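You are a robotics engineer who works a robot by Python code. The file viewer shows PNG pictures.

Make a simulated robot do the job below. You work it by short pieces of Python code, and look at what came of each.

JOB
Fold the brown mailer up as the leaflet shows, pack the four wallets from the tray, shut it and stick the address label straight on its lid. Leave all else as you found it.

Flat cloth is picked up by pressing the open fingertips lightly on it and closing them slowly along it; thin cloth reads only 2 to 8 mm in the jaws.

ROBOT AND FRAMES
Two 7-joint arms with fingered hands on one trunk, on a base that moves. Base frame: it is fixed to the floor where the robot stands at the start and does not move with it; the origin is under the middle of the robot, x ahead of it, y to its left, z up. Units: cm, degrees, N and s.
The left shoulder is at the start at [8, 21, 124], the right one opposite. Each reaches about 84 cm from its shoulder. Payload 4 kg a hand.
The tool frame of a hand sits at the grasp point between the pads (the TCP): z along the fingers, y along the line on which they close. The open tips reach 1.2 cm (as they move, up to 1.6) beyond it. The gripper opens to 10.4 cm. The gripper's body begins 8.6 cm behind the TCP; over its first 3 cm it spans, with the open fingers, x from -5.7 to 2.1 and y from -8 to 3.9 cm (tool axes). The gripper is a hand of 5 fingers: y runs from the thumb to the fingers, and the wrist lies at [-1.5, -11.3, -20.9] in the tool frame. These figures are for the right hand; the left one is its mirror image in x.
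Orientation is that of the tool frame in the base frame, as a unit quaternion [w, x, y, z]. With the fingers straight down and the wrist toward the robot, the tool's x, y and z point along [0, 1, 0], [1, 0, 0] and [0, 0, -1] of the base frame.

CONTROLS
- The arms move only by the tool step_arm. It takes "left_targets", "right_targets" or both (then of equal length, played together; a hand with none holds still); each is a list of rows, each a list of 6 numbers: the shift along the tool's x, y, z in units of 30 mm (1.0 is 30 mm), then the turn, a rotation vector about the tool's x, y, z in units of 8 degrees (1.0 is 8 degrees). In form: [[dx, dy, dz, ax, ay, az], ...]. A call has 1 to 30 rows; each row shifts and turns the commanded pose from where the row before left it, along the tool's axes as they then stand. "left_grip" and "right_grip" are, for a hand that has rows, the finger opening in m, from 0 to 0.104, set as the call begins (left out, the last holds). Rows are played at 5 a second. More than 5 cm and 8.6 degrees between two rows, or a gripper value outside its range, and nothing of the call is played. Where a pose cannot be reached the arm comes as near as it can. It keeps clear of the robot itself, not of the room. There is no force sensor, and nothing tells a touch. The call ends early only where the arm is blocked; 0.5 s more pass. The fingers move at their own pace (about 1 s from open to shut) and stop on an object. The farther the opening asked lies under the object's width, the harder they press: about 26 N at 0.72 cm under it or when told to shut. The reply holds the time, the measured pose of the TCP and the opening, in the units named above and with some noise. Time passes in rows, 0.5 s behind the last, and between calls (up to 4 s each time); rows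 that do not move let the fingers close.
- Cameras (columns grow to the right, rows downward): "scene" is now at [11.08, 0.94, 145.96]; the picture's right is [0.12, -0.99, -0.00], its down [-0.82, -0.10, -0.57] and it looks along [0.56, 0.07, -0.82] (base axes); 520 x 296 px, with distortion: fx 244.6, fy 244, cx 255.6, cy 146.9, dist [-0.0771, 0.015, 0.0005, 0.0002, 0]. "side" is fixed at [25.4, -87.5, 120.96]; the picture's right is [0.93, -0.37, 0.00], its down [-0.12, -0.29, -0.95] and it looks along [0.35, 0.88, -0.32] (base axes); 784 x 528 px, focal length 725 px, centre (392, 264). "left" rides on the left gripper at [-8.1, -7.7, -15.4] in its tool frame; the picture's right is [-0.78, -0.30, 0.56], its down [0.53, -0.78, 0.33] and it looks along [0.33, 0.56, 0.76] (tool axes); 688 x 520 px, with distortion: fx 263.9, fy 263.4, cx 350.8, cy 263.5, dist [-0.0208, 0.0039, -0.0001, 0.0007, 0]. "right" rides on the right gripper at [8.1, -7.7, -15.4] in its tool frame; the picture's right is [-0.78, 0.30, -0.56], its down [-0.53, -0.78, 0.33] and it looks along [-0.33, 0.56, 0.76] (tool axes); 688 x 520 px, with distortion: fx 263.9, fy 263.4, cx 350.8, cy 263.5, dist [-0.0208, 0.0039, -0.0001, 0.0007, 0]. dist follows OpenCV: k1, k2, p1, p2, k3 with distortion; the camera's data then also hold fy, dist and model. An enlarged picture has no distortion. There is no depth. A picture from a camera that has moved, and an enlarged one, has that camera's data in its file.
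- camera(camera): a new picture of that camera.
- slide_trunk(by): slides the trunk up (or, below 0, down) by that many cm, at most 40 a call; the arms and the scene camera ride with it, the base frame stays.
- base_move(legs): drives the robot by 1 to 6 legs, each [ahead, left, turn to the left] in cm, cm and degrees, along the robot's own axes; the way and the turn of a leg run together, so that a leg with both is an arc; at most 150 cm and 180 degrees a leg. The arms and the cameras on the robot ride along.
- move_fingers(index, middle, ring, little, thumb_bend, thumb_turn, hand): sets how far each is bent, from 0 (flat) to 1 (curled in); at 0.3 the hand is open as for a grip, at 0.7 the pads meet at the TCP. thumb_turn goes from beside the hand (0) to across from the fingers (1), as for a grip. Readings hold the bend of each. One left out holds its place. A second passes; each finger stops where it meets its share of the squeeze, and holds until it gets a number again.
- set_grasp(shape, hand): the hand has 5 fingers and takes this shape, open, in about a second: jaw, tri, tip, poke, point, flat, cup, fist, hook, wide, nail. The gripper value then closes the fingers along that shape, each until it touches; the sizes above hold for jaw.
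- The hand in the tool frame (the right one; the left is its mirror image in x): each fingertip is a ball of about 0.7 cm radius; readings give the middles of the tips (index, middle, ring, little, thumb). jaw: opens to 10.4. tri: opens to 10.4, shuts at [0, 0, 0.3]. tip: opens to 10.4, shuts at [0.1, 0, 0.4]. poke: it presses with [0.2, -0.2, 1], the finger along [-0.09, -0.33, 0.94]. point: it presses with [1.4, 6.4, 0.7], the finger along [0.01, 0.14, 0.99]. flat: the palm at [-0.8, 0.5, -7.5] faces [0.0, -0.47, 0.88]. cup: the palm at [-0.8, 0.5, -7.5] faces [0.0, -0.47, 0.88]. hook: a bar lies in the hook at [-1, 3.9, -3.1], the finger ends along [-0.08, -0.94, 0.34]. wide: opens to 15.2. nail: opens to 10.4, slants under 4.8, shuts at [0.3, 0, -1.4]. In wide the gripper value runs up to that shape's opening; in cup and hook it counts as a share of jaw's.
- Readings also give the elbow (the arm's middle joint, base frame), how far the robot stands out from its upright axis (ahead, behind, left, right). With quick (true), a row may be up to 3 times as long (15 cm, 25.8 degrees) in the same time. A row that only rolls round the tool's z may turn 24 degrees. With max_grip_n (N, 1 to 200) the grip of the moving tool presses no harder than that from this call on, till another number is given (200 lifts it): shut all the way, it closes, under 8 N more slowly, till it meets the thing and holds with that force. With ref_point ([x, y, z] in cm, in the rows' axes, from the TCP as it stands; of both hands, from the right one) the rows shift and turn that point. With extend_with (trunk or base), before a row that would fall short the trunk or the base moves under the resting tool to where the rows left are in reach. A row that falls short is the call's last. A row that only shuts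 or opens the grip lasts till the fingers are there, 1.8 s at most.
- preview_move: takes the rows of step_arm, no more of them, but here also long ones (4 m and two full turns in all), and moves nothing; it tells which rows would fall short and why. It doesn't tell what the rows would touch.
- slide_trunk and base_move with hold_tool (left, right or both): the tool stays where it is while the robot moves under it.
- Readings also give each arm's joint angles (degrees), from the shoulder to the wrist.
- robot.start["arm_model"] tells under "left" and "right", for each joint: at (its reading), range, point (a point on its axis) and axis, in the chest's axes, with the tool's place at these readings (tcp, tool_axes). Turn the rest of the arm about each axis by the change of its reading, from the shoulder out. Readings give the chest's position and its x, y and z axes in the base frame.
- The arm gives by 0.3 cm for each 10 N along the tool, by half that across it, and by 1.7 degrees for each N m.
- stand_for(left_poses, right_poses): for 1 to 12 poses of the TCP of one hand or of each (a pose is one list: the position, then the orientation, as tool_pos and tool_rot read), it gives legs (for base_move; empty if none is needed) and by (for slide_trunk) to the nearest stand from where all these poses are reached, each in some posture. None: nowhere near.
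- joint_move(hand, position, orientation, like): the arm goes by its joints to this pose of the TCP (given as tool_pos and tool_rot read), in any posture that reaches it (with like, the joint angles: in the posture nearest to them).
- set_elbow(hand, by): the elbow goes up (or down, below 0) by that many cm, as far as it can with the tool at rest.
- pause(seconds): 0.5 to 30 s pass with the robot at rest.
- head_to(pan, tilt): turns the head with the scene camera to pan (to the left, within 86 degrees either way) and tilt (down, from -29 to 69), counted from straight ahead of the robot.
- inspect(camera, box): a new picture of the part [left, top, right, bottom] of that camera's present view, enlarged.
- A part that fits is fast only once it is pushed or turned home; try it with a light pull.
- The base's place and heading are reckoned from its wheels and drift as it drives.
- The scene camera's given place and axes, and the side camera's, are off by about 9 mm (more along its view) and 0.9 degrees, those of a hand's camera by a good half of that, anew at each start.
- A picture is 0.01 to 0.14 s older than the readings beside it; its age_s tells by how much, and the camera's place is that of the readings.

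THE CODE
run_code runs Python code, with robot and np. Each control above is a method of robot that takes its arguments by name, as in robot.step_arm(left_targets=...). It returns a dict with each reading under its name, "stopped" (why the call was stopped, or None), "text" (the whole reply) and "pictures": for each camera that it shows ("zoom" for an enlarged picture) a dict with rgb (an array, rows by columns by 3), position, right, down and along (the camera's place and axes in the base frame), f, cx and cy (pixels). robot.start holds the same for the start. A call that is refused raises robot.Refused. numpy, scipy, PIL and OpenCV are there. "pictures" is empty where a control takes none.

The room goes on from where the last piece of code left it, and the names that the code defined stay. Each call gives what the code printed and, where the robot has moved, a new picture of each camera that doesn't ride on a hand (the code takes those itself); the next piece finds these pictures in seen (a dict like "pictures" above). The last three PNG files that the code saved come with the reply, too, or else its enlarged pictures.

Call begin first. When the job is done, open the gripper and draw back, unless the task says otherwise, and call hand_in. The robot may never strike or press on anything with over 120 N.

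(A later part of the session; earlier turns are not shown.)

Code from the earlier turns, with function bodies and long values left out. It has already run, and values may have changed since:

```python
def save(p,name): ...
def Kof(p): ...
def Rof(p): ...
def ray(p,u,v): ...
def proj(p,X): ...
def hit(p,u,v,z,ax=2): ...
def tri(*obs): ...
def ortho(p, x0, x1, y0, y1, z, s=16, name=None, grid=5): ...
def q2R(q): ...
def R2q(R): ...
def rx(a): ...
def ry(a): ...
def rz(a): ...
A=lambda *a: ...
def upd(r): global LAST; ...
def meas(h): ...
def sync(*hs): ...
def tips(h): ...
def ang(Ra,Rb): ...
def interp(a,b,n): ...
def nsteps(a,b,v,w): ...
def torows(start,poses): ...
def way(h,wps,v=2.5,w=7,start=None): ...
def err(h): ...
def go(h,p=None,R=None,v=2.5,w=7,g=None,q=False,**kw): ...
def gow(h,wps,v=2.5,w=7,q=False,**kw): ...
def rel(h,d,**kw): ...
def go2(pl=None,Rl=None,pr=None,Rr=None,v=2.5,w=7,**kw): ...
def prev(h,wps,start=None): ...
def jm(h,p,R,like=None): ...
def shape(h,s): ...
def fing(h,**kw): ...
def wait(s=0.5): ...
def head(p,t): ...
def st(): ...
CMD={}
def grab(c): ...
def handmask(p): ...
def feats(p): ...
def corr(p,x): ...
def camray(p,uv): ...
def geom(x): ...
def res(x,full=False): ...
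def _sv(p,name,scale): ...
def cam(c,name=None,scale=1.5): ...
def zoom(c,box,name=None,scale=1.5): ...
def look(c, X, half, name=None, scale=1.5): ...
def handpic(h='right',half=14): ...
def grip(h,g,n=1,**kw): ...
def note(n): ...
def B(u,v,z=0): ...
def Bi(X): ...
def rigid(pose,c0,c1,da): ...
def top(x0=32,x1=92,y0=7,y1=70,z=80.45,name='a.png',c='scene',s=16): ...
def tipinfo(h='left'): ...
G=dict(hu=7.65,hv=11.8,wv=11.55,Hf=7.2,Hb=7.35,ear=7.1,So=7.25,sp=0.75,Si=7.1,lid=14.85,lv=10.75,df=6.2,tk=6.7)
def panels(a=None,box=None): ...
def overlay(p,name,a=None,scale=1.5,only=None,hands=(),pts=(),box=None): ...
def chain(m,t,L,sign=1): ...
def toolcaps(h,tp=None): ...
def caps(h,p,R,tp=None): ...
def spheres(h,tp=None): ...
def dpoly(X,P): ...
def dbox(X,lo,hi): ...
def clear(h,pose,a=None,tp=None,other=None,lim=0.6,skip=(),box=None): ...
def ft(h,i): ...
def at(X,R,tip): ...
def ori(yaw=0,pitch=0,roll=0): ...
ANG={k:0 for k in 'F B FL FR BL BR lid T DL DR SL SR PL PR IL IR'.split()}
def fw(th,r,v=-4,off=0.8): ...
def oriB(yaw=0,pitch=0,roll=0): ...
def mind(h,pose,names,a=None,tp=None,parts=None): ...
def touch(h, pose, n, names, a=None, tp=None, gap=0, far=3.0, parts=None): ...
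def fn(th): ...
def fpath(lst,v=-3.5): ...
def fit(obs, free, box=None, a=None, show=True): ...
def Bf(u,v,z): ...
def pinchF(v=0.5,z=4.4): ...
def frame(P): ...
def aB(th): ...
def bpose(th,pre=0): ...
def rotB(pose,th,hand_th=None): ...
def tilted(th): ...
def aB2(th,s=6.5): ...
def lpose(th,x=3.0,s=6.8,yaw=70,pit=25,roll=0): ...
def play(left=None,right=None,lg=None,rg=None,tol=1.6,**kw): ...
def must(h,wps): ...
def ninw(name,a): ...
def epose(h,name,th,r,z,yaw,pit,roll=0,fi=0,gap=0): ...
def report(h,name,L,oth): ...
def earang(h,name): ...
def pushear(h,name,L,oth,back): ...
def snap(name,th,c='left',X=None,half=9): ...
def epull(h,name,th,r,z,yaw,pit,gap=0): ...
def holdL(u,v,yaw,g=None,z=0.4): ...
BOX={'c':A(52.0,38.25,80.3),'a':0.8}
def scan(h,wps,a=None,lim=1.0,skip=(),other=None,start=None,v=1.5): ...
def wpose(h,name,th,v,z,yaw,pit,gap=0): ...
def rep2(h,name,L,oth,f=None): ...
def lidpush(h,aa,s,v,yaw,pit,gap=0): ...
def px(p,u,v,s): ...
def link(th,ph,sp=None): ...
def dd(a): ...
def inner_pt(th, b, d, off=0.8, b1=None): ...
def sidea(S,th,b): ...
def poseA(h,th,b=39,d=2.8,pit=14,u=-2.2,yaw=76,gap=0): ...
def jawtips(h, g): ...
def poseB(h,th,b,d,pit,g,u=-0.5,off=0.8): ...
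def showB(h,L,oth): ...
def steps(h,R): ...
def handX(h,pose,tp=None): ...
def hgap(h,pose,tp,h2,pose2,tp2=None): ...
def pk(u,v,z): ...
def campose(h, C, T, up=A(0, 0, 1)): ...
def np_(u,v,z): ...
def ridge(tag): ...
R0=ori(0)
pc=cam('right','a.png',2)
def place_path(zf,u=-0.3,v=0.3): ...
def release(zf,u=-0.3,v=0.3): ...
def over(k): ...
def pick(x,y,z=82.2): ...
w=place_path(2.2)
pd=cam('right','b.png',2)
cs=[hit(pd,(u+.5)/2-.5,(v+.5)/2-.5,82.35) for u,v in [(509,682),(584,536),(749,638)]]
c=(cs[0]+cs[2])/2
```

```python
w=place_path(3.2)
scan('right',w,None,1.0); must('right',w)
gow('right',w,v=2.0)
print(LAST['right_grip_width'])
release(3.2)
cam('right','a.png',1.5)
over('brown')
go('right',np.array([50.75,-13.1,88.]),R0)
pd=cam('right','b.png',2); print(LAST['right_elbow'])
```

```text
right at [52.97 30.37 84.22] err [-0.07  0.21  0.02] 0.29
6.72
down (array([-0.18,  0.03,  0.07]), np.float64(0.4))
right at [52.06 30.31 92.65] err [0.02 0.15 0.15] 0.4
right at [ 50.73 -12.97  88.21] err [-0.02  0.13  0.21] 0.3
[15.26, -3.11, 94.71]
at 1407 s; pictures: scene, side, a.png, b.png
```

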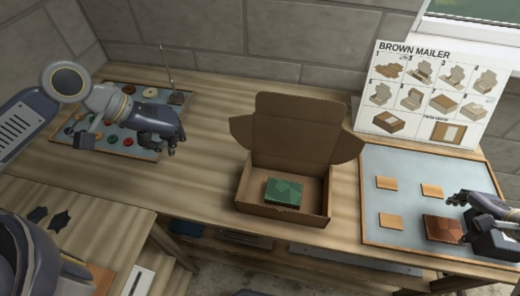

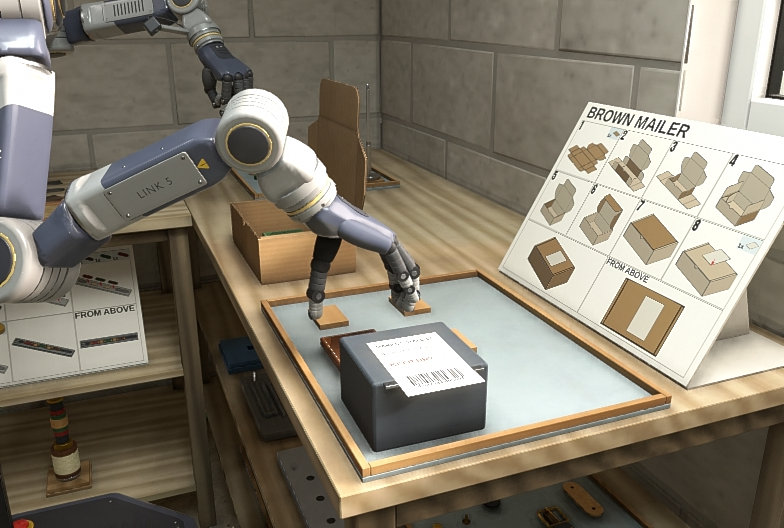

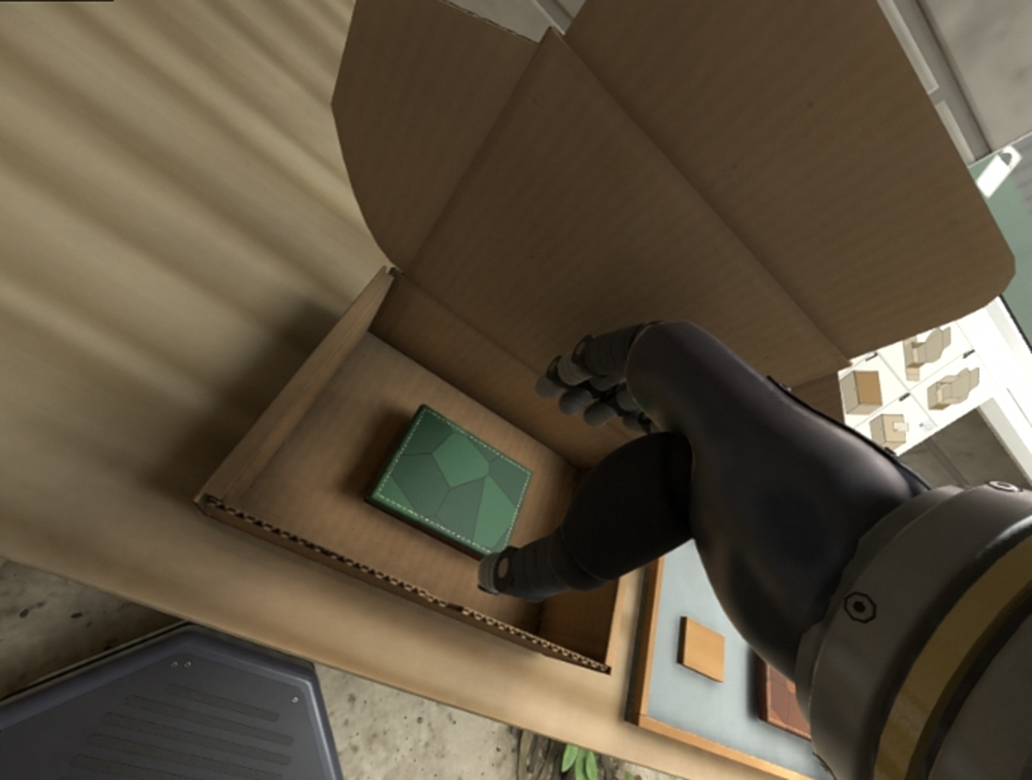

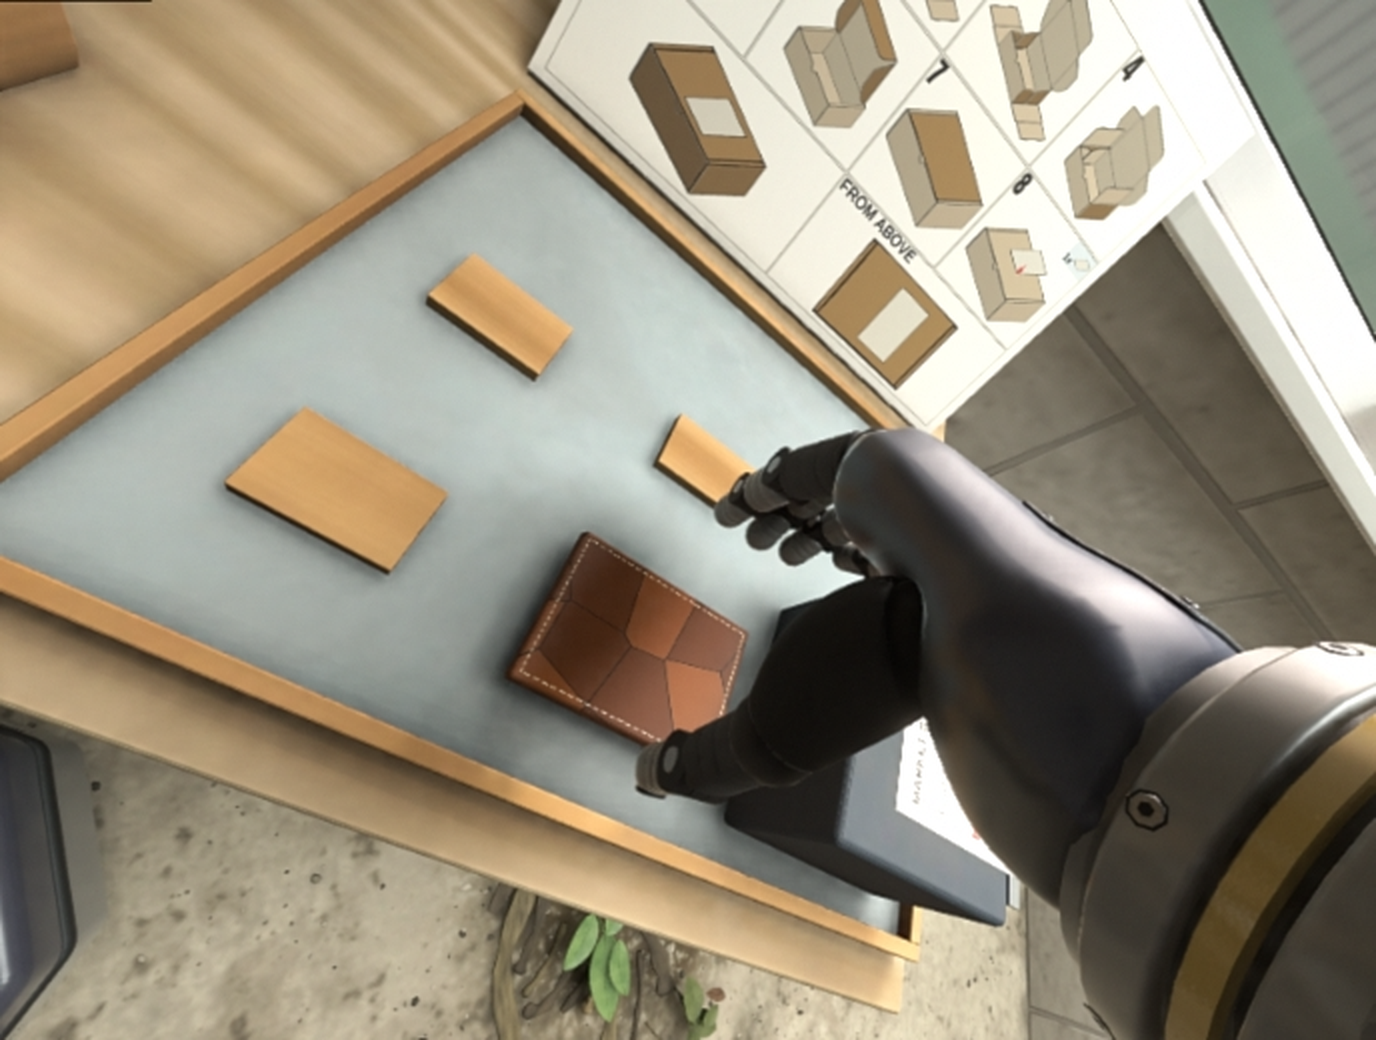

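```python
cs=[hit(pd,(u+.5)/2-.5,(v+.5)/2-.5,82.35) for u,v in [(511,677),(586,532),(748,633)]]; print(cs,(cs[0]+cs[2])/2)
c=(cs[0]+cs[2])/2
pick(c[0]-0.05,c[1]+0.45,82.15)
cam('right','b.png',1.2)
```

```text
[array([47.18, -8.79, 82.35]), array([54.27, -8.68, 82.35]), array([ 54.32, -18.64,  82.35])] [ 50.75 -13.71  82.35]
right at [ 50.58 -13.29  82.14] err [-0.12 -0.03 -0.01] 0.3
6.79 [[0.67, 4.08, 0.39], [-1.14, 4.09, 0.41], [-2.82, 4.14, -0.02], [-4.38, 3.64, -1.21], [0.12, -4.06, 0.35]]
right at [ 50.67 -13.11  85.95] err [-0.03  0.15 -0.05] 0.3
6.79
at 1413 s; pictures: scene, side, a.png, b.png
```

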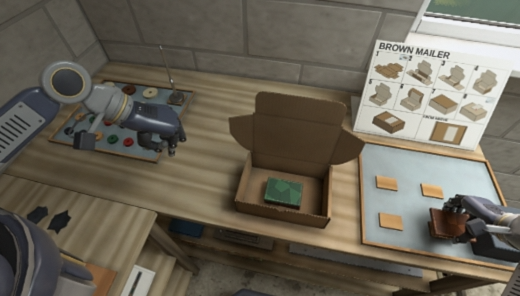

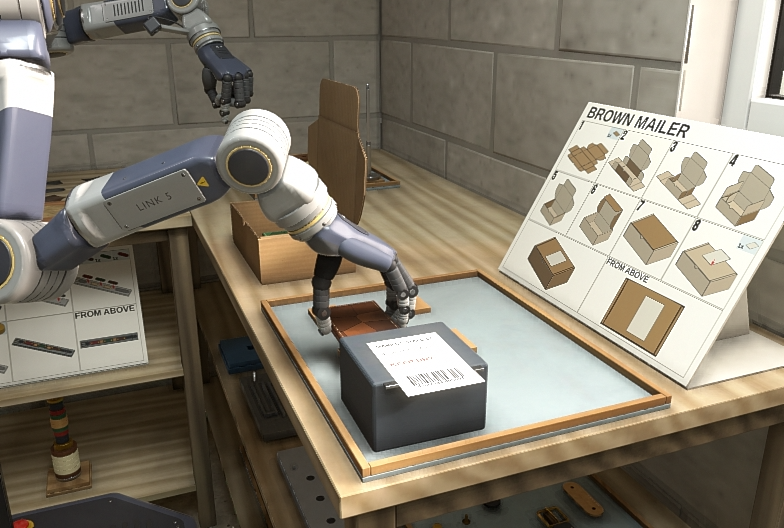

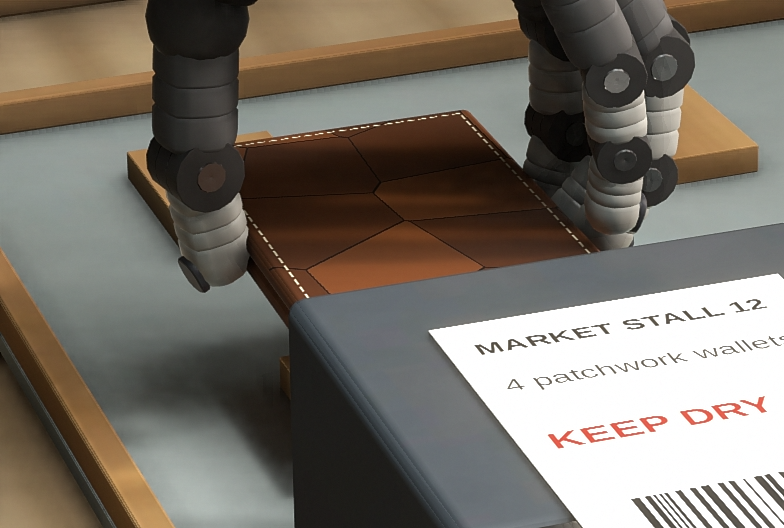

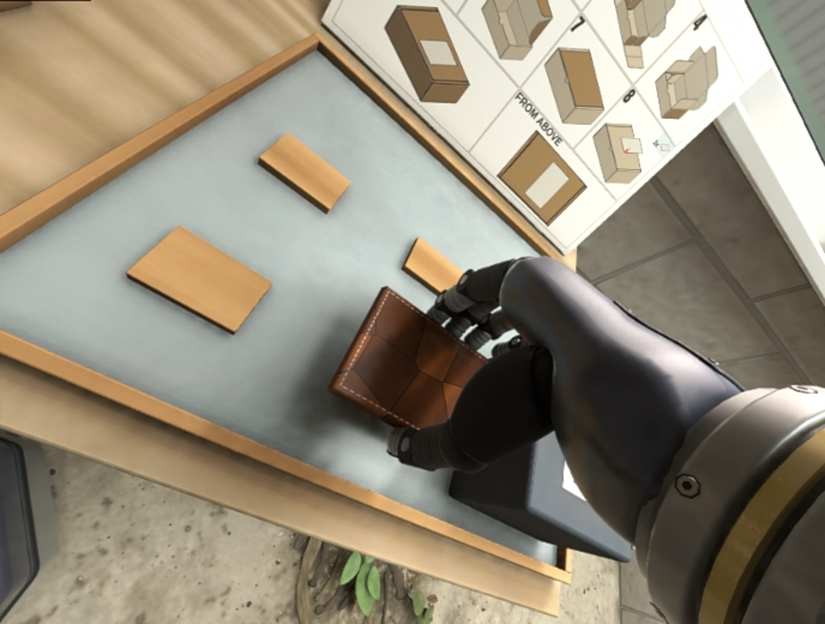

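```python
w=place_path(4.2)
scan('right',w,None,1.0); must('right',w)
gow('right',w,v=2.0)
print(LAST['right_grip_width'])
release(4.2)
gow('right',[(B(-5,-3,14),oriB(10))])
pe=cam('right'); overlay(pe,'a.png',scale=2)
look('scene',B(0,0,3),16,'b.png',2)
print({k:(np.round(v,2).tolist() if not isinstance(v,dict) else v) for k,v in G.items()})
pn=panels(ANG,BOX)
for k in ('lid','T','DL','DR','B','F'): print(k,np.array([Bi(x) for x in pn[k]]).round(2).tolist())
```

```text
right at [52.96 30.29 85.39] err [-0.08  0.13  0.19] 0.35
6.78
down (array([-0.08,  0.14,  0.11]), np.float64(0.35))
right at [52.05 30.14 92.58] err [ 0.01 -0.02  0.08] 0.35
right at [48.19 26.93 94.34] err [-0.14  0.06  0.04] 0.24
{'hu': 7.65, 'hv': 11.8, 'wv': 11.55, 'Hf': 7.2, 'Hb': 7.35, 'ear': 7.1, 'So': 7.25, 'sp': 0.75, 'Si': 7.1, 'lid': 14.85, 'lv': 10.75, 'df': 6.2, 'tk': 6.7}
lid [[7.99, -10.75, 7.42], [9.08, -10.75, 22.23], [9.08, 10.75, 22.23], [7.99, 10.75, 7.42]]
T [[9.08, -10.2, 22.23], [9.44, -10.2, 27.22], [9.53, -9.7, 28.42], [9.57, -8.5, 28.91], [9.57, 8.5, 28.91], [9.53, 9.7, 28.42], [9.44, 10.2, 27.22], [9.08, 10.2, 22.23]]
DL [[8.0, 10.75, 7.52], [8.05, 12.55, 8.12], [8.16, 14.35, 9.72], [8.31, 15.85, 11.71], [8.46, 16.95, 13.8], [8.86, 16.95, 19.29], [9.04, 10.75, 21.68]]
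DR [[8.0, -10.75, 7.52], [7.83, -12.54, 8.14], [7.72, -14.32, 9.75], [7.69, -15.81, 11.76], [7.71, -16.9, 13.86], [8.11, -16.9, 19.35], [9.04, -10.75, 21.68]]
B [[7.65, -11.55, 0.08], [7.99, -11.55, 7.42], [7.99, 11.55, 7.42], [7.65, 11.55, 0.08]]
F [[-7.65, 11.55, 0.08], [-7.59, 11.55, 7.28], [-7.59, -11.55, 7.28], [-7.65, -11.55, 0.08]]
at 1427 s; pictures: scene, side, a.png, b.png
```

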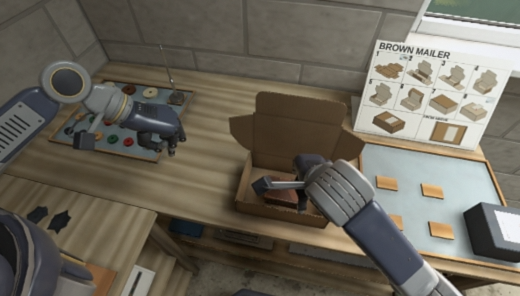

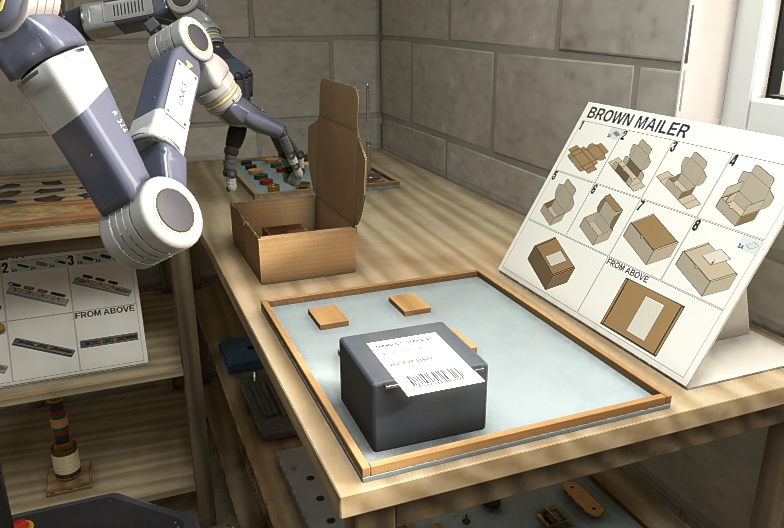

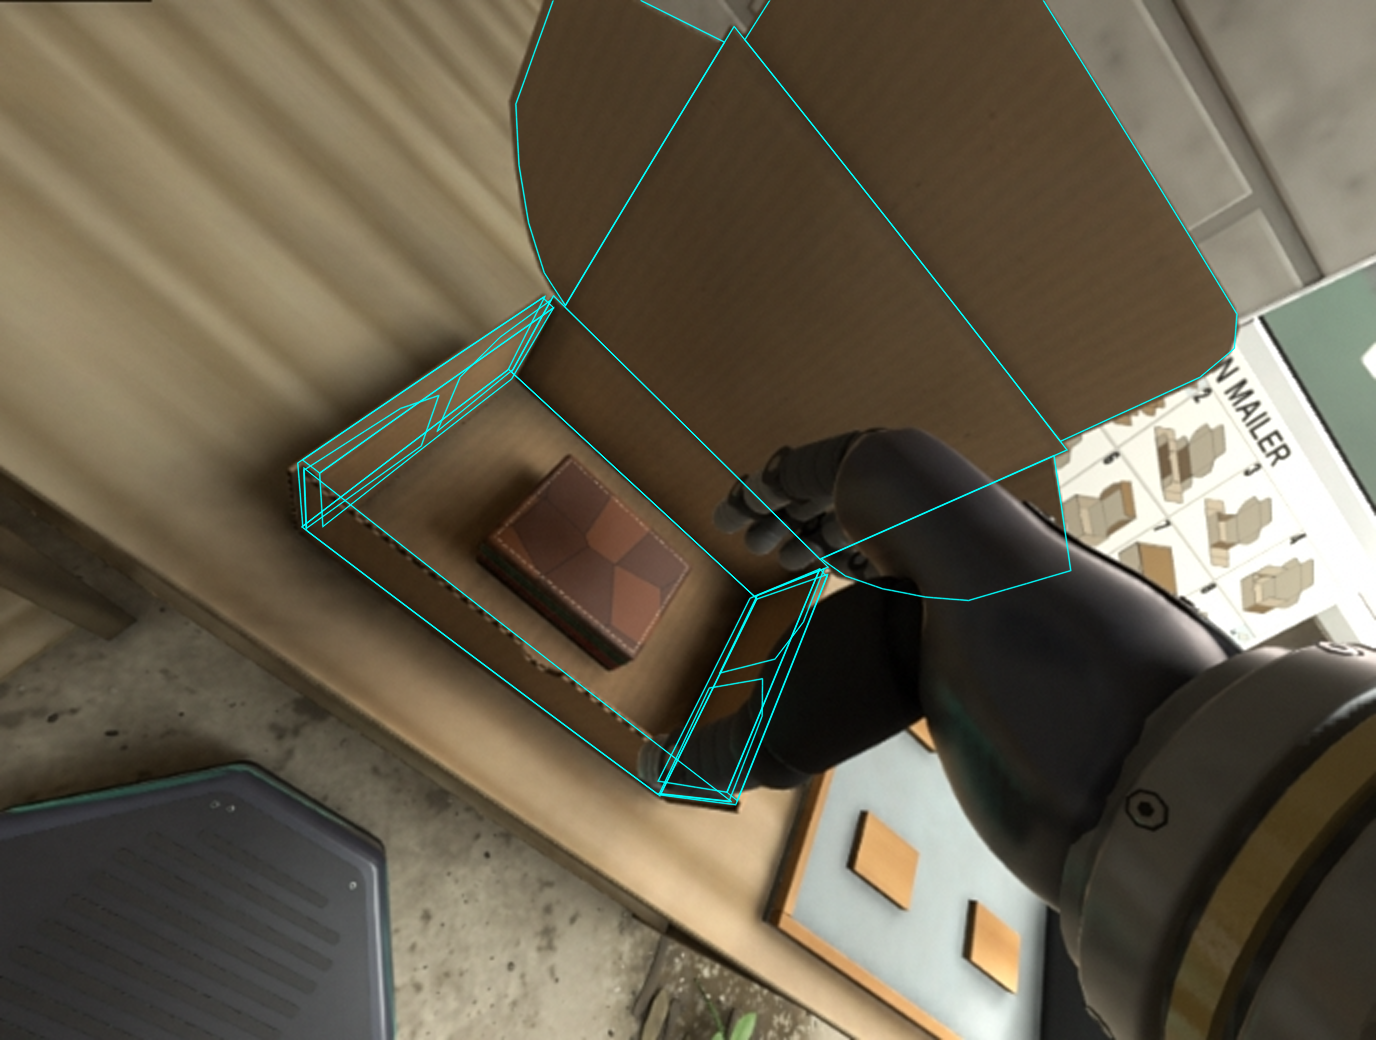

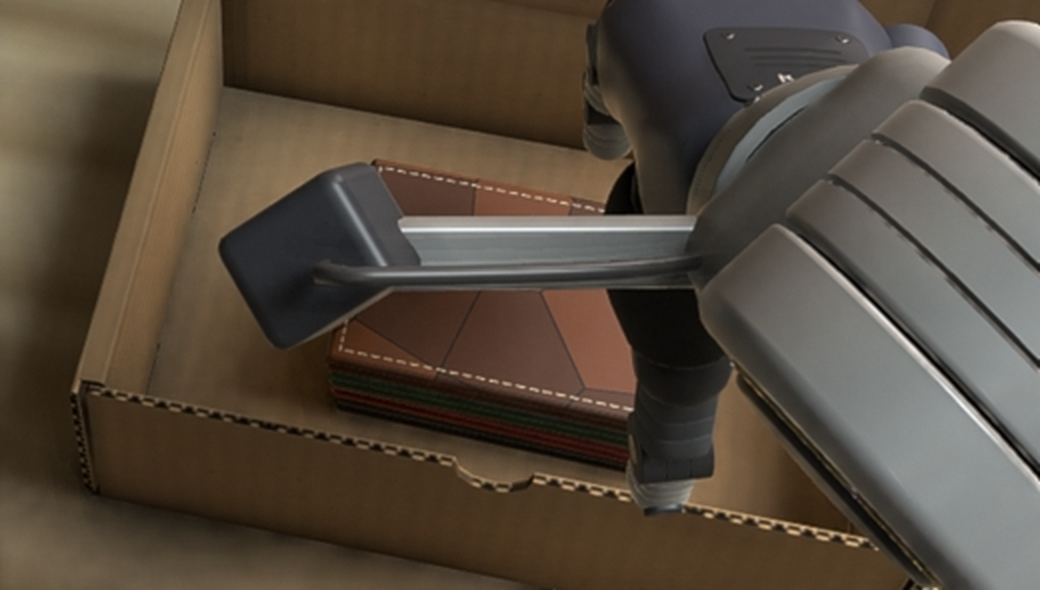

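```python
play(right=[CMD['right']],max_grip_n=200)
shape('right','poke')
print(np.array(LAST['right_fingertips']).round(2).tolist(),np.array(LAST['left_fingertips']).round(2).tolist())
TP={'right':np.array([0.27,0,0.27]),'left':np.array([-0.27,0,0.27])}
def lidframe(a=None):
    pn=panels(dict(ANG,**(a or {})),BOX)['lid']
    o=(pn[0]+pn[3])/2; es=pn[1]-pn[0]; es/=np.linalg.norm(es); ev=pn[3]-pn[0]; ev/=np.linalg.norm(ev)
    n=np.cross(es,ev)   # toward the inside of the box
    return o,es,ev,n
print(lidframe())
def flaptip(sg,th,s,r,off=0.75,a=None):
    o,es,ev,n=lidframe(a); t=np.radians(th)
    d=sg*ev*np.cos(t)+n*np.sin(t); m=-sg*ev*np.sin(t)+n*np.cos(t)
    return o+sg*10.75*ev+s*es+r*d-off*m
def fpose(h,th,yaw,pitch,off=0.75,r=4.3):
    sg=1 if h=='left' else -1
    s=np.interp(th,[30,90],[4.9,7.0])
    return at(flaptip(sg,th,s,r,off),oriB(-sg*yaw,pitch),TP[h])
for yaw,pitch in ((90,45),(80,45),(90,35),(75,55),(100,35)):
    print('---',yaw,pitch)
    for th in (0,30,60,90,122):
        P=fpose('left',th,yaw,pitch)
        print(th,Bi(P[0]).round(1),clear('left',P,dict(DL=th),lim=1.2))
    w=[(fpose('left',0,yaw,pitch)[0]+[2,7,5],oriB(-yaw,pitch))]+[fpose('left',th,yaw,pitch) for th in (0,30,60,90,122)]
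    print(prev('left',w))
```

```text
[[0.19, 0.91, 0.63], [-0.96, -0.38, -4.14], [-2.53, -0.87, -5.15], [-3.8, -0.96, -5.58], [3.73, 3.99, -3.14]] [[-0.36, -0.24, 0.16], [0.88, -0.41, -4.74], [2.47, -0.7, -5.58], [3.8, -0.93, -6.12], [-0.55, -0.35, -4.14]]
(array([61.33, 29.84, 87.72]), array([ 0.07, -0.  ,  1.  ]), array([0., 1., 0.]), array([-1.  ,  0.  ,  0.07]))
--- 90 45
0 [ 9.4 15.2 12.4] ix1/DL:-0.9 ix2/DL:-0.9 ix3/DL:-0.5 md1/DL:0.5 md2/DL:0.7 th3/DL:0.7 md3/DL:0.9
30 [ 7.1 15.  12.6] ix1/DL:-0.3 ix2/DL:-0.3 ix3/DL:-0.1 md1/DL:0.5 md2/DL:0.6
60 [ 5.4 13.7 13.8] ix2/DL:0.1 ix3/DL:0.1 md1/DL:0.2 md2/DL:0.3 ix1/DL:0.5
90 [ 4.5 11.7 14.9] md1/DL:-0.2 md2/DL:-0.1 ix3/DL:0.2 ix2/DL:0.3 rg1/DL:0.7 rg2/DL:0.8 ix1/DL:1.1
122 [ 4.7  9.3 14.9] rg1/DL:-0.8 md1/DL:-0.7 rg2/DL:-0.7 md2/DL:-0.6 lt1/DL:-0.5 lt1/lid:-0.5 lt2/DL:-0.4 lt2/lid:-0.4 ix3/DL:0.2
every row is in reach
left fingertips at the last pose, as now bent (base frame): [[57.8, 39.2, 95.0], [59.0, 42.8, 98.3], [60.6, 43.6, 98.7], [61.9, 44.2, 99.0], [57.5, 42.4, 97.9]]
--- 80 45
0 [ 9.3 15.3 12.4] ix2/DL:-0.9 ix1/DL:-0.7 ix3/DL:-0.5 md1/DL:0.2 md2/DL:0.4 md3/DL:0.5 th3/DL:0.6
30 [ 7.1 15.1 12.6] ix1/DL:-0.6 ix2/DL:-0.5 ix3/DL:-0.2 md1/DL:0.6 md2/DL:0.7
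60 [ 5.3 13.8 13.8] ix2/DL:-0 ix3/DL:0.1 ix1/DL:0.3 md1/DL:0.4 md2/DL:0.5
90 [ 4.4 11.7 14.9] md1/DL:0 md2/DL:0.1 ix3/DL:0.2 ix2/DL:0.3 ix1/DL:1
122 [ 4.7  9.3 14.9] md1/DL:-0.5 md2/DL:-0.4 rg1/DL:-0.3 rg2/DL:-0.2 ix3/DL:0.2 lt1/DL:0.3 lt1/lid:0.3 lt2/DL:0.4 lt2/lid:0.4
every row is in reach
left fingertips at the last pose, as now bent (base frame): [[57.7, 39.2, 95.0], [58.3, 43.0, 98.3], [59.7, 44.0, 98.7], [60.9, 44.9, 99.0], [56.9, 42.3, 97.9]]
--- 90 35
0 [ 9.4 15.2 12.5] ix1/DL:-0.9 ix2/DL:-0.9 ix3/DL:-0.5 th3/DL:0.1 md1/DL:0.5 palm/DL:0.5 md2/DL:0.7 md3/DL:0.8
30 [ 7.1 15.  12.6] ix1/DL:-0.7 ix2/DL:-0.6 ix3/DL:-0.3 md1/DL:0.1 md2/DL:0.2 palm/DL:0.7 th3/DL:1.1
60 [ 5.4 13.7 13.8] md1/DL:-0.5 md2/DL:-0.4 ix1/DL:-0.2 ix2/DL:-0.2 ix3/DL:-0.1 rg1/DL:1.1 rg2/DL:1.2
90 [ 4.5 11.7 14.9] md1/DL:-1 md2/DL:-0.9 rg1/DL:-0.2 rg2/DL:-0.1 ix2/DL:0 ix3/DL:0.1 ix1/DL:0.4 lt1/DL:0.9 rg1/lid:0.9
122 [ 4.7  9.3 14.9] lt1/lid:-1 md1/DL:-1 rg1/DL:-1 lt1/DL:-0.9 lt2/lid:-0.9 md2/DL:-0.9 lt2/DL:-0.8 rg2/DL:-0.8 ix2/DL:0.2
every row is in reach
left fingertips at the last pose, as now bent (base frame): [[57.8, 39.2, 95.0], [59.0, 42.2, 98.9], [60.6, 42.9, 99.4], [61.9, 43.5, 99.9], [57.5, 41.9, 98.4]]
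--- 75 55
0 [ 9.3 15.3 12.4] ix2/DL:-0.9 ix3/DL:-0.7 ix1/DL:-0.4 md1/DL:0.1 md2/DL:0.2 md3/DL:0.4 th3/DL:1
30 [ 7.1 15.1 12.6] ix2/DL:-0.4 ix1/DL:-0.3 ix3/DL:-0.2 md1/DL:0.8 md2/DL:0.9
60 [ 5.3 13.8 13.8] ix3/DL:0.1 ix2/DL:0.2 ix1/DL:0.8 md1/DL:1.1 md2/DL:1.2
90 [ 4.4 11.8 14.9] ix3/DL:0.1 ix2/DL:0.6 md1/DL:1 md2/DL:1.1
122 [ 4.7  9.4 14.9] ix3/DL:0.2 md1/DL:0.5 md2/DL:0.6 ix2/DL:0.8 rg1/DL:0.8 rg2/DL:0.9 rg1/lid:1.2
every row is in reach
left fingertips at the last pose, as now bent (base frame): [[57.7, 39.2, 95.0], [57.8, 43.5, 97.6], [59.1, 44.7, 97.8], [60.2, 45.7, 98.1], [56.5, 42.6, 97.3]]
--- 100 35
0 [ 9.4 15.2 12.5] ix1/DL:-1 ix2/DL:-0.9 ix3/DL:-0.4 th3/DL:0.3 md1/DL:0.4 palm/DL:0.4 md2/DL:0.5 md3/DL:1.1
30 [ 7.1 15.  12.6] ix1/DL:-0.6 ix2/DL:-0.5 ix3/DL:-0.3 md1/DL:-0.2 md2/DL:-0.1 palm/DL:0.9
60 [ 5.4 13.7 13.8] md1/DL:-0.8 md2/DL:-0.7 ix2/DL:-0.2 ix1/DL:-0 ix3/DL:-0 rg1/DL:0.6 rg2/DL:0.7
90 [ 4.5 11.6 14.9] md1/DL:-0.9 md2/DL:-0.7 rg1/DL:-0.7 rg2/DL:-0.6 ix2/DL:0 ix3/DL:0.2 lt1/DL:0.2 lt1/lid:0.2 lt2/DL:0.3
122 [ 4.8  9.2 14.9] lt1/lid:-0.9 md2/DL:-0.9 lt2/DL:-0.8 lt2/lid:-0.8 md1/DL:-0.8 rg2/DL:-0.8 rg1/DL:-0.7 lt1/DL:-0.5 lt3/DL:-0.4
every row is in reach
left fingertips at the last pose, as now bent (base frame): [[57.8, 39.3, 95.0], [59.5, 42.0, 99.0], [61.2, 42.4, 99.4], [62.6, 42.7, 99.9], [57.9, 41.9, 98.5]]
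at 1429 s; pictures: scene, side
```

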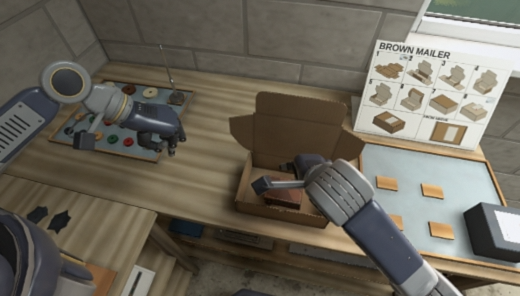

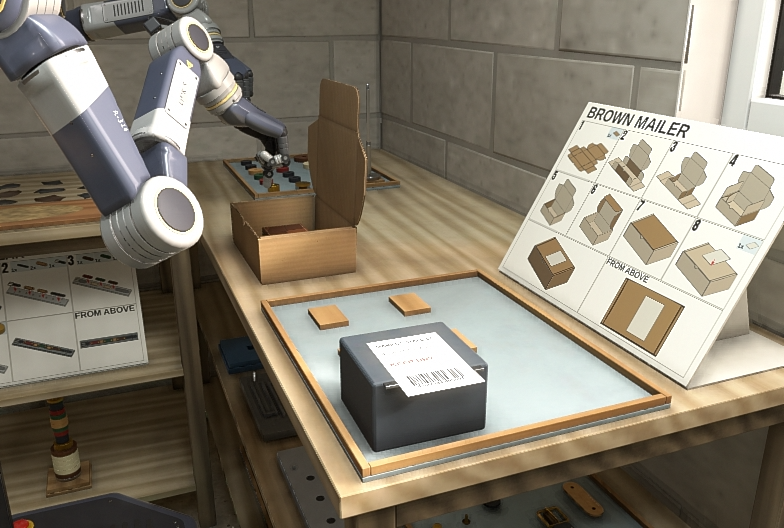

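```python
def fp(h,th,off=0.75,r=4.4,pitch=60):
    return fpose(h,th,np.interp(th,[0,50,122],[95,86,64]),pitch,off,r)
for th in (0,15,30,45,60,75,90,105,122):
    P=fp('left',th); print(th,Bi(P[0]).round(1),clear('left',P,dict(DL=th),lim=0.9))
S0=fp('left',0,off=2.8); S1=(S0[0]+[0,7,3],S0[1]); S2=(S0[0]+[-6,11,8],oriB(-75,35))
wl=[S2,S1,S0]
scan('left',wl,None,1.2); print(prev('left',wl+[fp('left',t) for t in (0,30,60,90,122)]))
Rh=oriB(50,24)
hold=lambda h,z,u=-0.8,v=0.6: at(B(u,v*(1 if h=='left' else -1),z),oriB(50 if h=='right' else -50,24),TP[h])
wr=[hold('right',10),hold('right',5.6)]
scan('right',wr,None,1.2); print(prev('right',wr))
print(np.array(LAST['right_fingertips']).round(2).tolist())
```

```text
0 [ 9.4 15.4 12.4] ix2/DL:-0.6 ix3/DL:-0.4 ix1/DL:-0.3 md1/DL:0.7 md2/DL:0.8
15 [ 8.2 15.4 12.5] ix2/DL:-0.3 ix3/DL:-0.1 ix1/DL:0.1
30 [ 7.1 15.2 12.6] ix2/DL:-0 ix3/DL:-0 ix1/DL:0.5
45 [ 6.1 14.6 13.2] ix3/DL:0 ix2/DL:0.2
60 [ 5.2 13.9 13.7] ix3/DL:0.1 ix2/DL:0.4
75 [ 4.6 12.9 14.3] ix3/DL:0.1 ix2/DL:0.5
90 [ 4.3 11.8 14.9] ix3/DL:0.1 ix2/DL:0.7
105 [ 4.2 10.7 14.9] ix3/DL:0.2 ix2/DL:0.8
122 [ 4.5  9.4 14.8] ix3/DL:0.2 ix2/DL:0.9
left hand would fall short: row 2, 3, 4 (row 2: joint 6 at its end (1 is at the shoulder); short by 1.8 cm and 7.0 degrees; another posture of the arm reaches the last pose; with extend_with the robot looks for a place from which the rows are in reach)
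left fingertips at the last pose, as now bent (base frame): [[57.6, 39.1, 95.0], [56.8, 43.5, 97.2], [57.8, 45.0, 97.4], [58.7, 46.2, 97.6], [55.6, 42.4, 96.9]]
every row is in reach
right fingertips at the last pose, as now bent (base frame): [[53.1, 30.0, 86.1], [51.9, 26.9, 89.9], [52.6, 25.4, 90.6], [53.4, 24.3, 91.0], [51.2, 33.3, 90.7]]
[[0.19, 0.91, 0.63], [-0.96, -0.38, -4.14], [-2.53, -0.87, -5.15], [-3.8, -0.96, -5.58], [3.73, 3.99, -3.14]]
at 1429 s; pictures: scene, side
```

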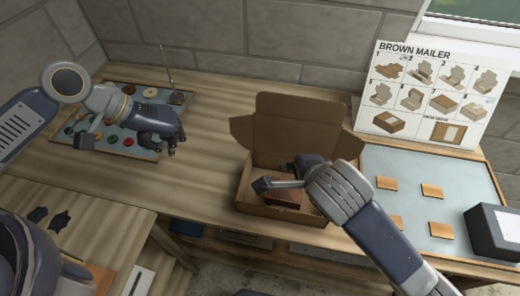

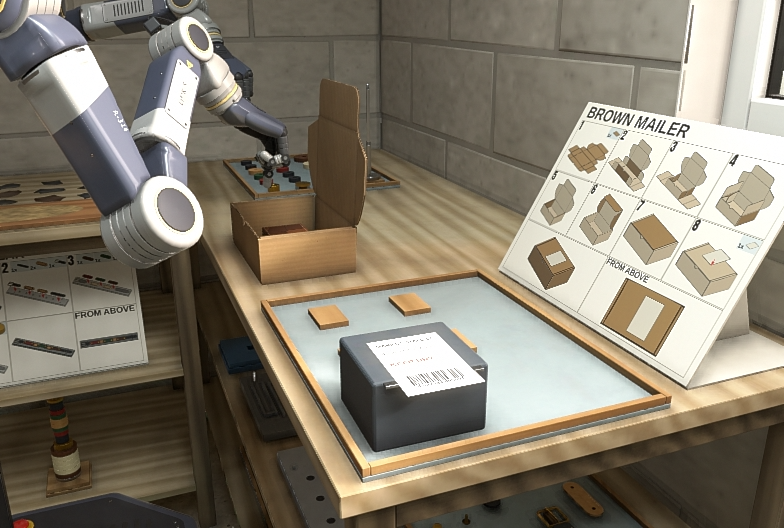

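```python
wait(1.0)
print(np.array(LAST['right_fingertips']).round(2).tolist(), LAST.get('right_finger_bends',[k for k in LAST if k.startswith('right')]))
def fp(h,th,off=0.75,r=4.4):
    return fpose(h,th,np.interp(th,[0,50,122],[86,80,64]),np.interp(th,[0,30,70],[46,50,60]),off,r)
for th in (0,15,30,45,60,75,90,105,122):
    P=fp('left',th); print(th,Bi(P[0]).round(1),clear('left',P,dict(DL=th),lim=0.9))
S0=fp('left',0,off=2.8); S1=(S0[0]+[0,6,2],S0[1]); S2=(S0[0]+[-6,10,8],oriB(-75,35))
wl=[S2,S1,S0]
scan('left',wl,None,1.2); print(prev('left',wl+[fp('left',t) for t in (0,30,60,90,122)]))
```

```text
[[0.47, -1.29, -0.17], [-0.96, -0.4, -4.76], [-2.55, -0.7, -5.47], [-3.73, -0.91, -6.08], [1.68, 0.76, -3.89]] ['right_tool_pos', 'right_tool_rot', 'right_grip_width', 'right_shape', 'right_bend', 'right_fingertips', 'right_joint angles', 'right_elbow']
0 [ 9.4 15.4 12.4] ix2/DL:-0.9 ix1/DL:-0.8 ix3/DL:-0.5 md1/DL:0.4 md2/DL:0.6 md3/DL:0.8 th3/DL:0.8
15 [ 8.2 15.4 12.5] ix1/DL:-0.8 ix2/DL:-0.7 ix3/DL:-0.4 md1/DL:0.6 md2/DL:0.7
30 [ 7.  15.2 12.6] ix1/DL:-0.3 ix2/DL:-0.3 ix3/DL:-0.2 md1/DL:0.7 md2/DL:0.8
45 [ 6.  14.7 13.2] ix2/DL:-0 ix3/DL:0 ix1/DL:0.4
60 [ 5.2 13.9 13.8] ix3/DL:0.1 ix2/DL:0.2
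75 [ 4.6 12.9 14.3] ix3/DL:0.1 ix2/DL:0.5
90 [ 4.3 11.8 14.9] ix3/DL:0.1 ix2/DL:0.7
105 [ 4.2 10.7 14.9] ix3/DL:0.1 ix2/DL:0.8
122 [ 4.5  9.4 14.8] ix3/DL:0.2 ix2/DL:0.9
  near ([11.4, 16.6, 12.7], 'ix1/DL:1 ix2/DL:1.1')
  near ([11.4, 15.4, 12.3], 'ix1/DL:0.6 ix2/DL:0.9')
every row is in reach
left fingertips at the last pose, as now bent (base frame): [[57.6, 39.1, 95.0], [56.8, 43.5, 97.3], [57.8, 45.0, 97.4], [58.7, 46.2, 97.6], [55.7, 42.4, 97.0]]
at 1430 s; pictures: scene, side
```

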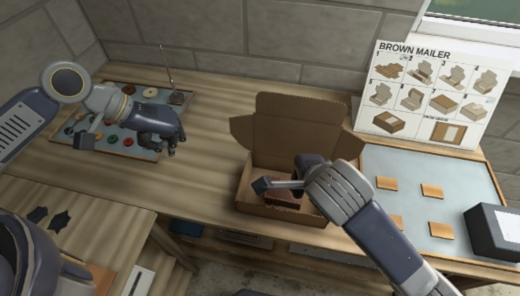

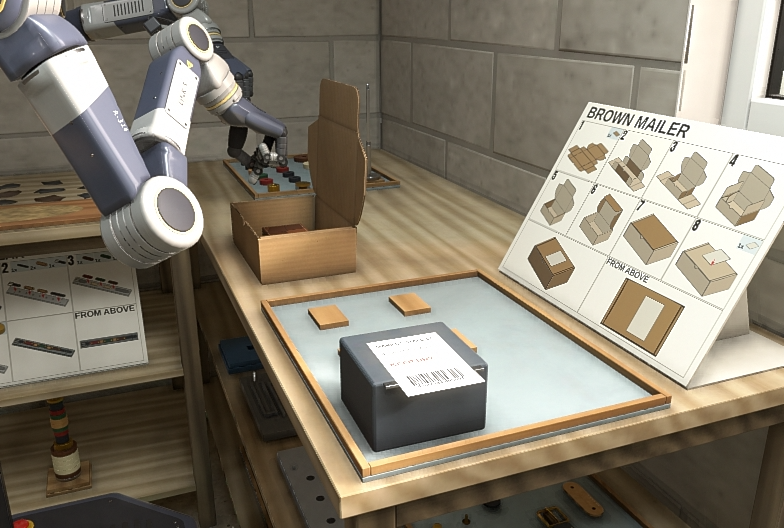

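```python
print(LAST['right_bend'],LAST['left_bend'])
wait(1.0); print(np.array(LAST['right_fingertips']).round(2).tolist(),LAST['right_bend'])
look('right',tips('right')[0],8,'a.png',1)
```

```text
[0.75, 0.93, 0.95, 0.96, 1.0, 0.86] [0.71, 0.93, 0.95, 0.96, 1.0, 1.0]
[[0.33, -1.12, -0.17], [-0.96, -0.4, -4.76], [-2.55, -0.7, -5.47], [-3.73, -0.91, -6.08], [1.56, 0.68, -3.98]] [0.74, 0.93, 0.95, 0.96, 1.0, 0.86]
at 1431 s; pictures: scene, side, a.png
```

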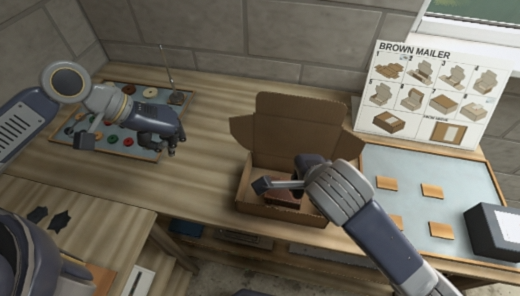

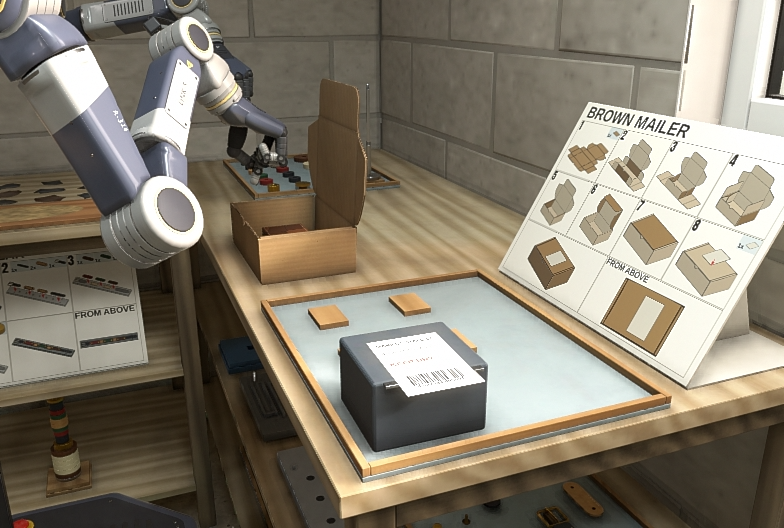

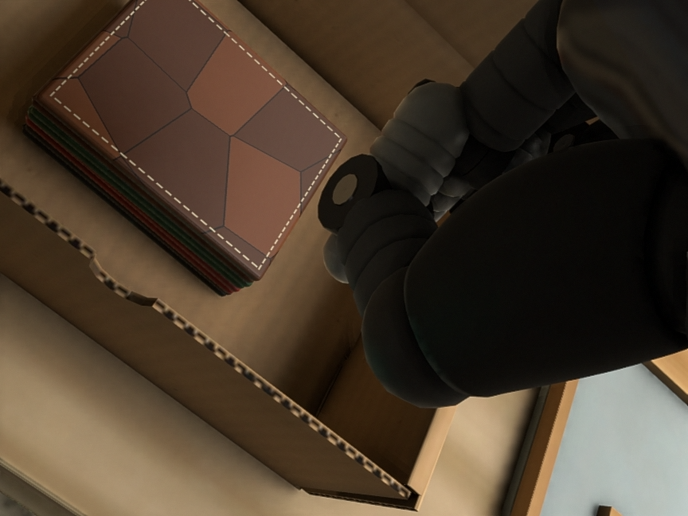

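```python
gow('right',[(B(-6,-3,15),oriB(30,10))])
shape('right','jaw'); wait(0.6)
print(np.array(LAST['right_fingertips']).round(2).tolist(),LAST['right_bend'])
shape('right','poke'); wait(1.5)
print(np.array(LAST['right_fingertips']).round(2).tolist(),LAST['right_bend'])
```

```text
right at [47.28 27.03 95.32] err [-0.05  0.16  0.02] 0.28
[[0.57, 5.89, 0.32], [-1.09, 5.85, 0.45], [-2.75, 5.91, -0.01], [-4.16, 5.61, -1.75], [-0.03, -5.99, 0.1]] [0.3, 0.3, 0.3, 0.32, 0.34, 0.98]
[[0.3, -0.03, 0.28], [-0.85, -0.46, -4.67], [-2.5, -0.65, -5.51], [-3.71, -0.83, -6.22], [0.6, -0.28, -4.09]] [0.71, 0.93, 0.95, 0.96, 1.0, 1.0]
at 1437 s; pictures: scene, side
```

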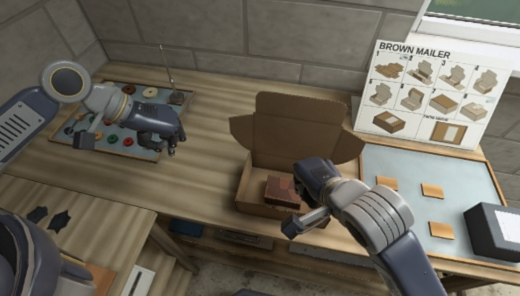

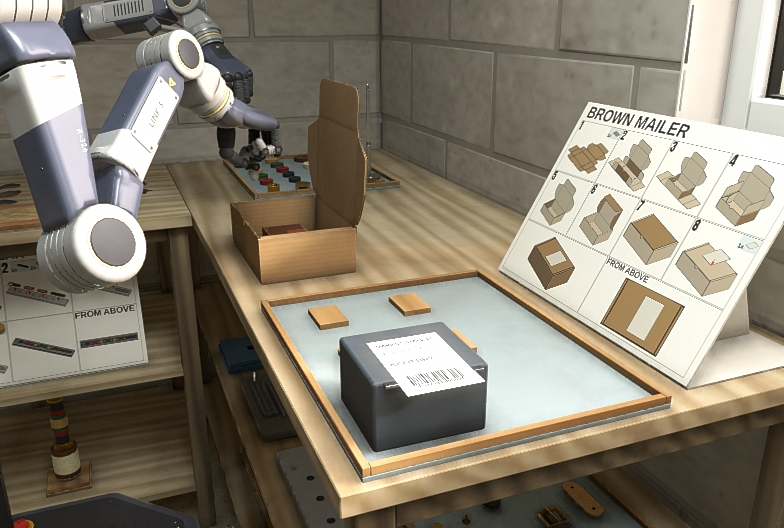

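```python
hold=lambda h,z,u=-0.5,v=0.0: at(B(u,v,z),oriB(50 if h=='right' else -50,20),TP[h])
gow('right',[hold('right',10),hold('right',5.6)],v=1.5)
for z in (5.1,4.8,4.5,4.2):
    play(right=way('right',[hold('right',z)],v=0.3)); print(z,err('right'),Bi(tips('right')[0]).round(2))
    if err('right')[0][2]>0.6: break
gow('left',wl,v=2.0)
print(LAST['left_elbow'])
p=cam('left'); overlay(p,'a.png',scale=1.5)
```

```text
right at [52.85 29.71 86.21] err [-0.13  0.09  0.06] 0.32
5.1 (array([-0.19,  0.13,  0.12]), np.float64(0.21)) [-0.73  0.14  5.2 ]
4.8 (array([-0.11,  0.08, -0.03]), np.float64(0.4)) [-0.65  0.09  4.75]
4.5 (array([-0.15,  0.04,  0.1 ]), np.float64(0.46)) [-0.69  0.05  4.58]
4.2 (array([-0.22,  0.1 ,  0.34]), np.float64(0.47)) [-0.6   0.11  4.51]
left at [64.51 45.33 92.88] err [-0.27  0.14  0.29] 0.14
[34.98, 67.09, 105.31]
at 1445 s; pictures: scene, side, a.png
```

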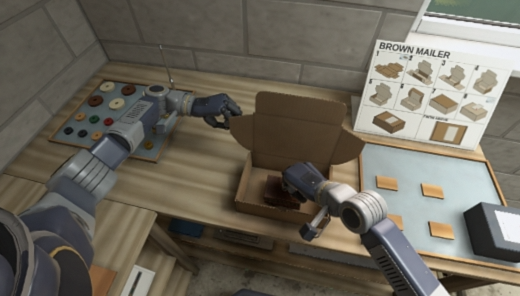

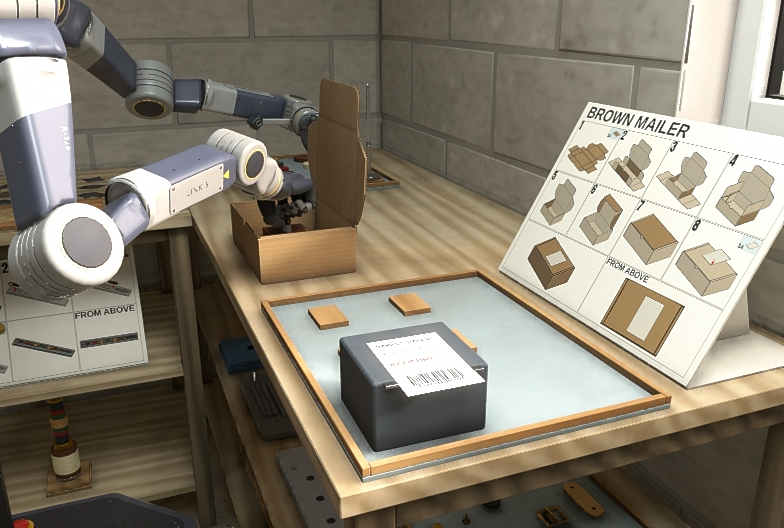

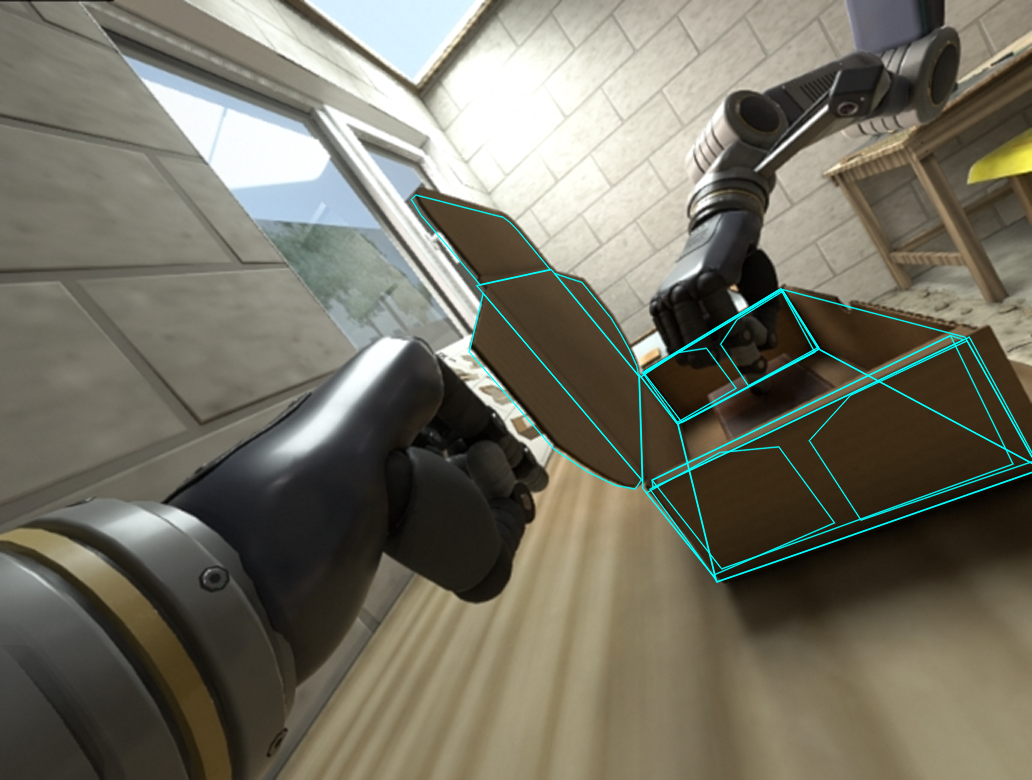

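```python
play(right=way('right',[hold('right',3.85)],v=0.3)); print(err('right'))
def sweep(h,t0,t1,step=6):
    n=max(1,int(np.ceil(abs(t1-t0)/step)))
    play(**{h:way(h,[fp(h,t) for t in np.linspace(t0,t1,n+1)],v=1.0)})
    print(t1,err(h),err('left' if h=='right' else 'right'))
sweep('left',0,50)
p=cam('left'); overlay(p,'a.png',dict(DL=50),scale=1.5,only=['lid','DL','T','SL'])
p=look('scene',B(5,6,14),16); overlay(p,'b.png',dict(DL=50),scale=2,only=['lid','DL','T','SL','F'])
```

```text
(array([-0.18, -0.06,  0.66]), np.float64(0.48))
50 (array([-0.01,  0.19,  0.08]), np.float64(0.65)) (array([-0.18, -0.05,  0.66]), np.float64(0.48))
at 1449 s; pictures: scene, side, a.png, b.png
```

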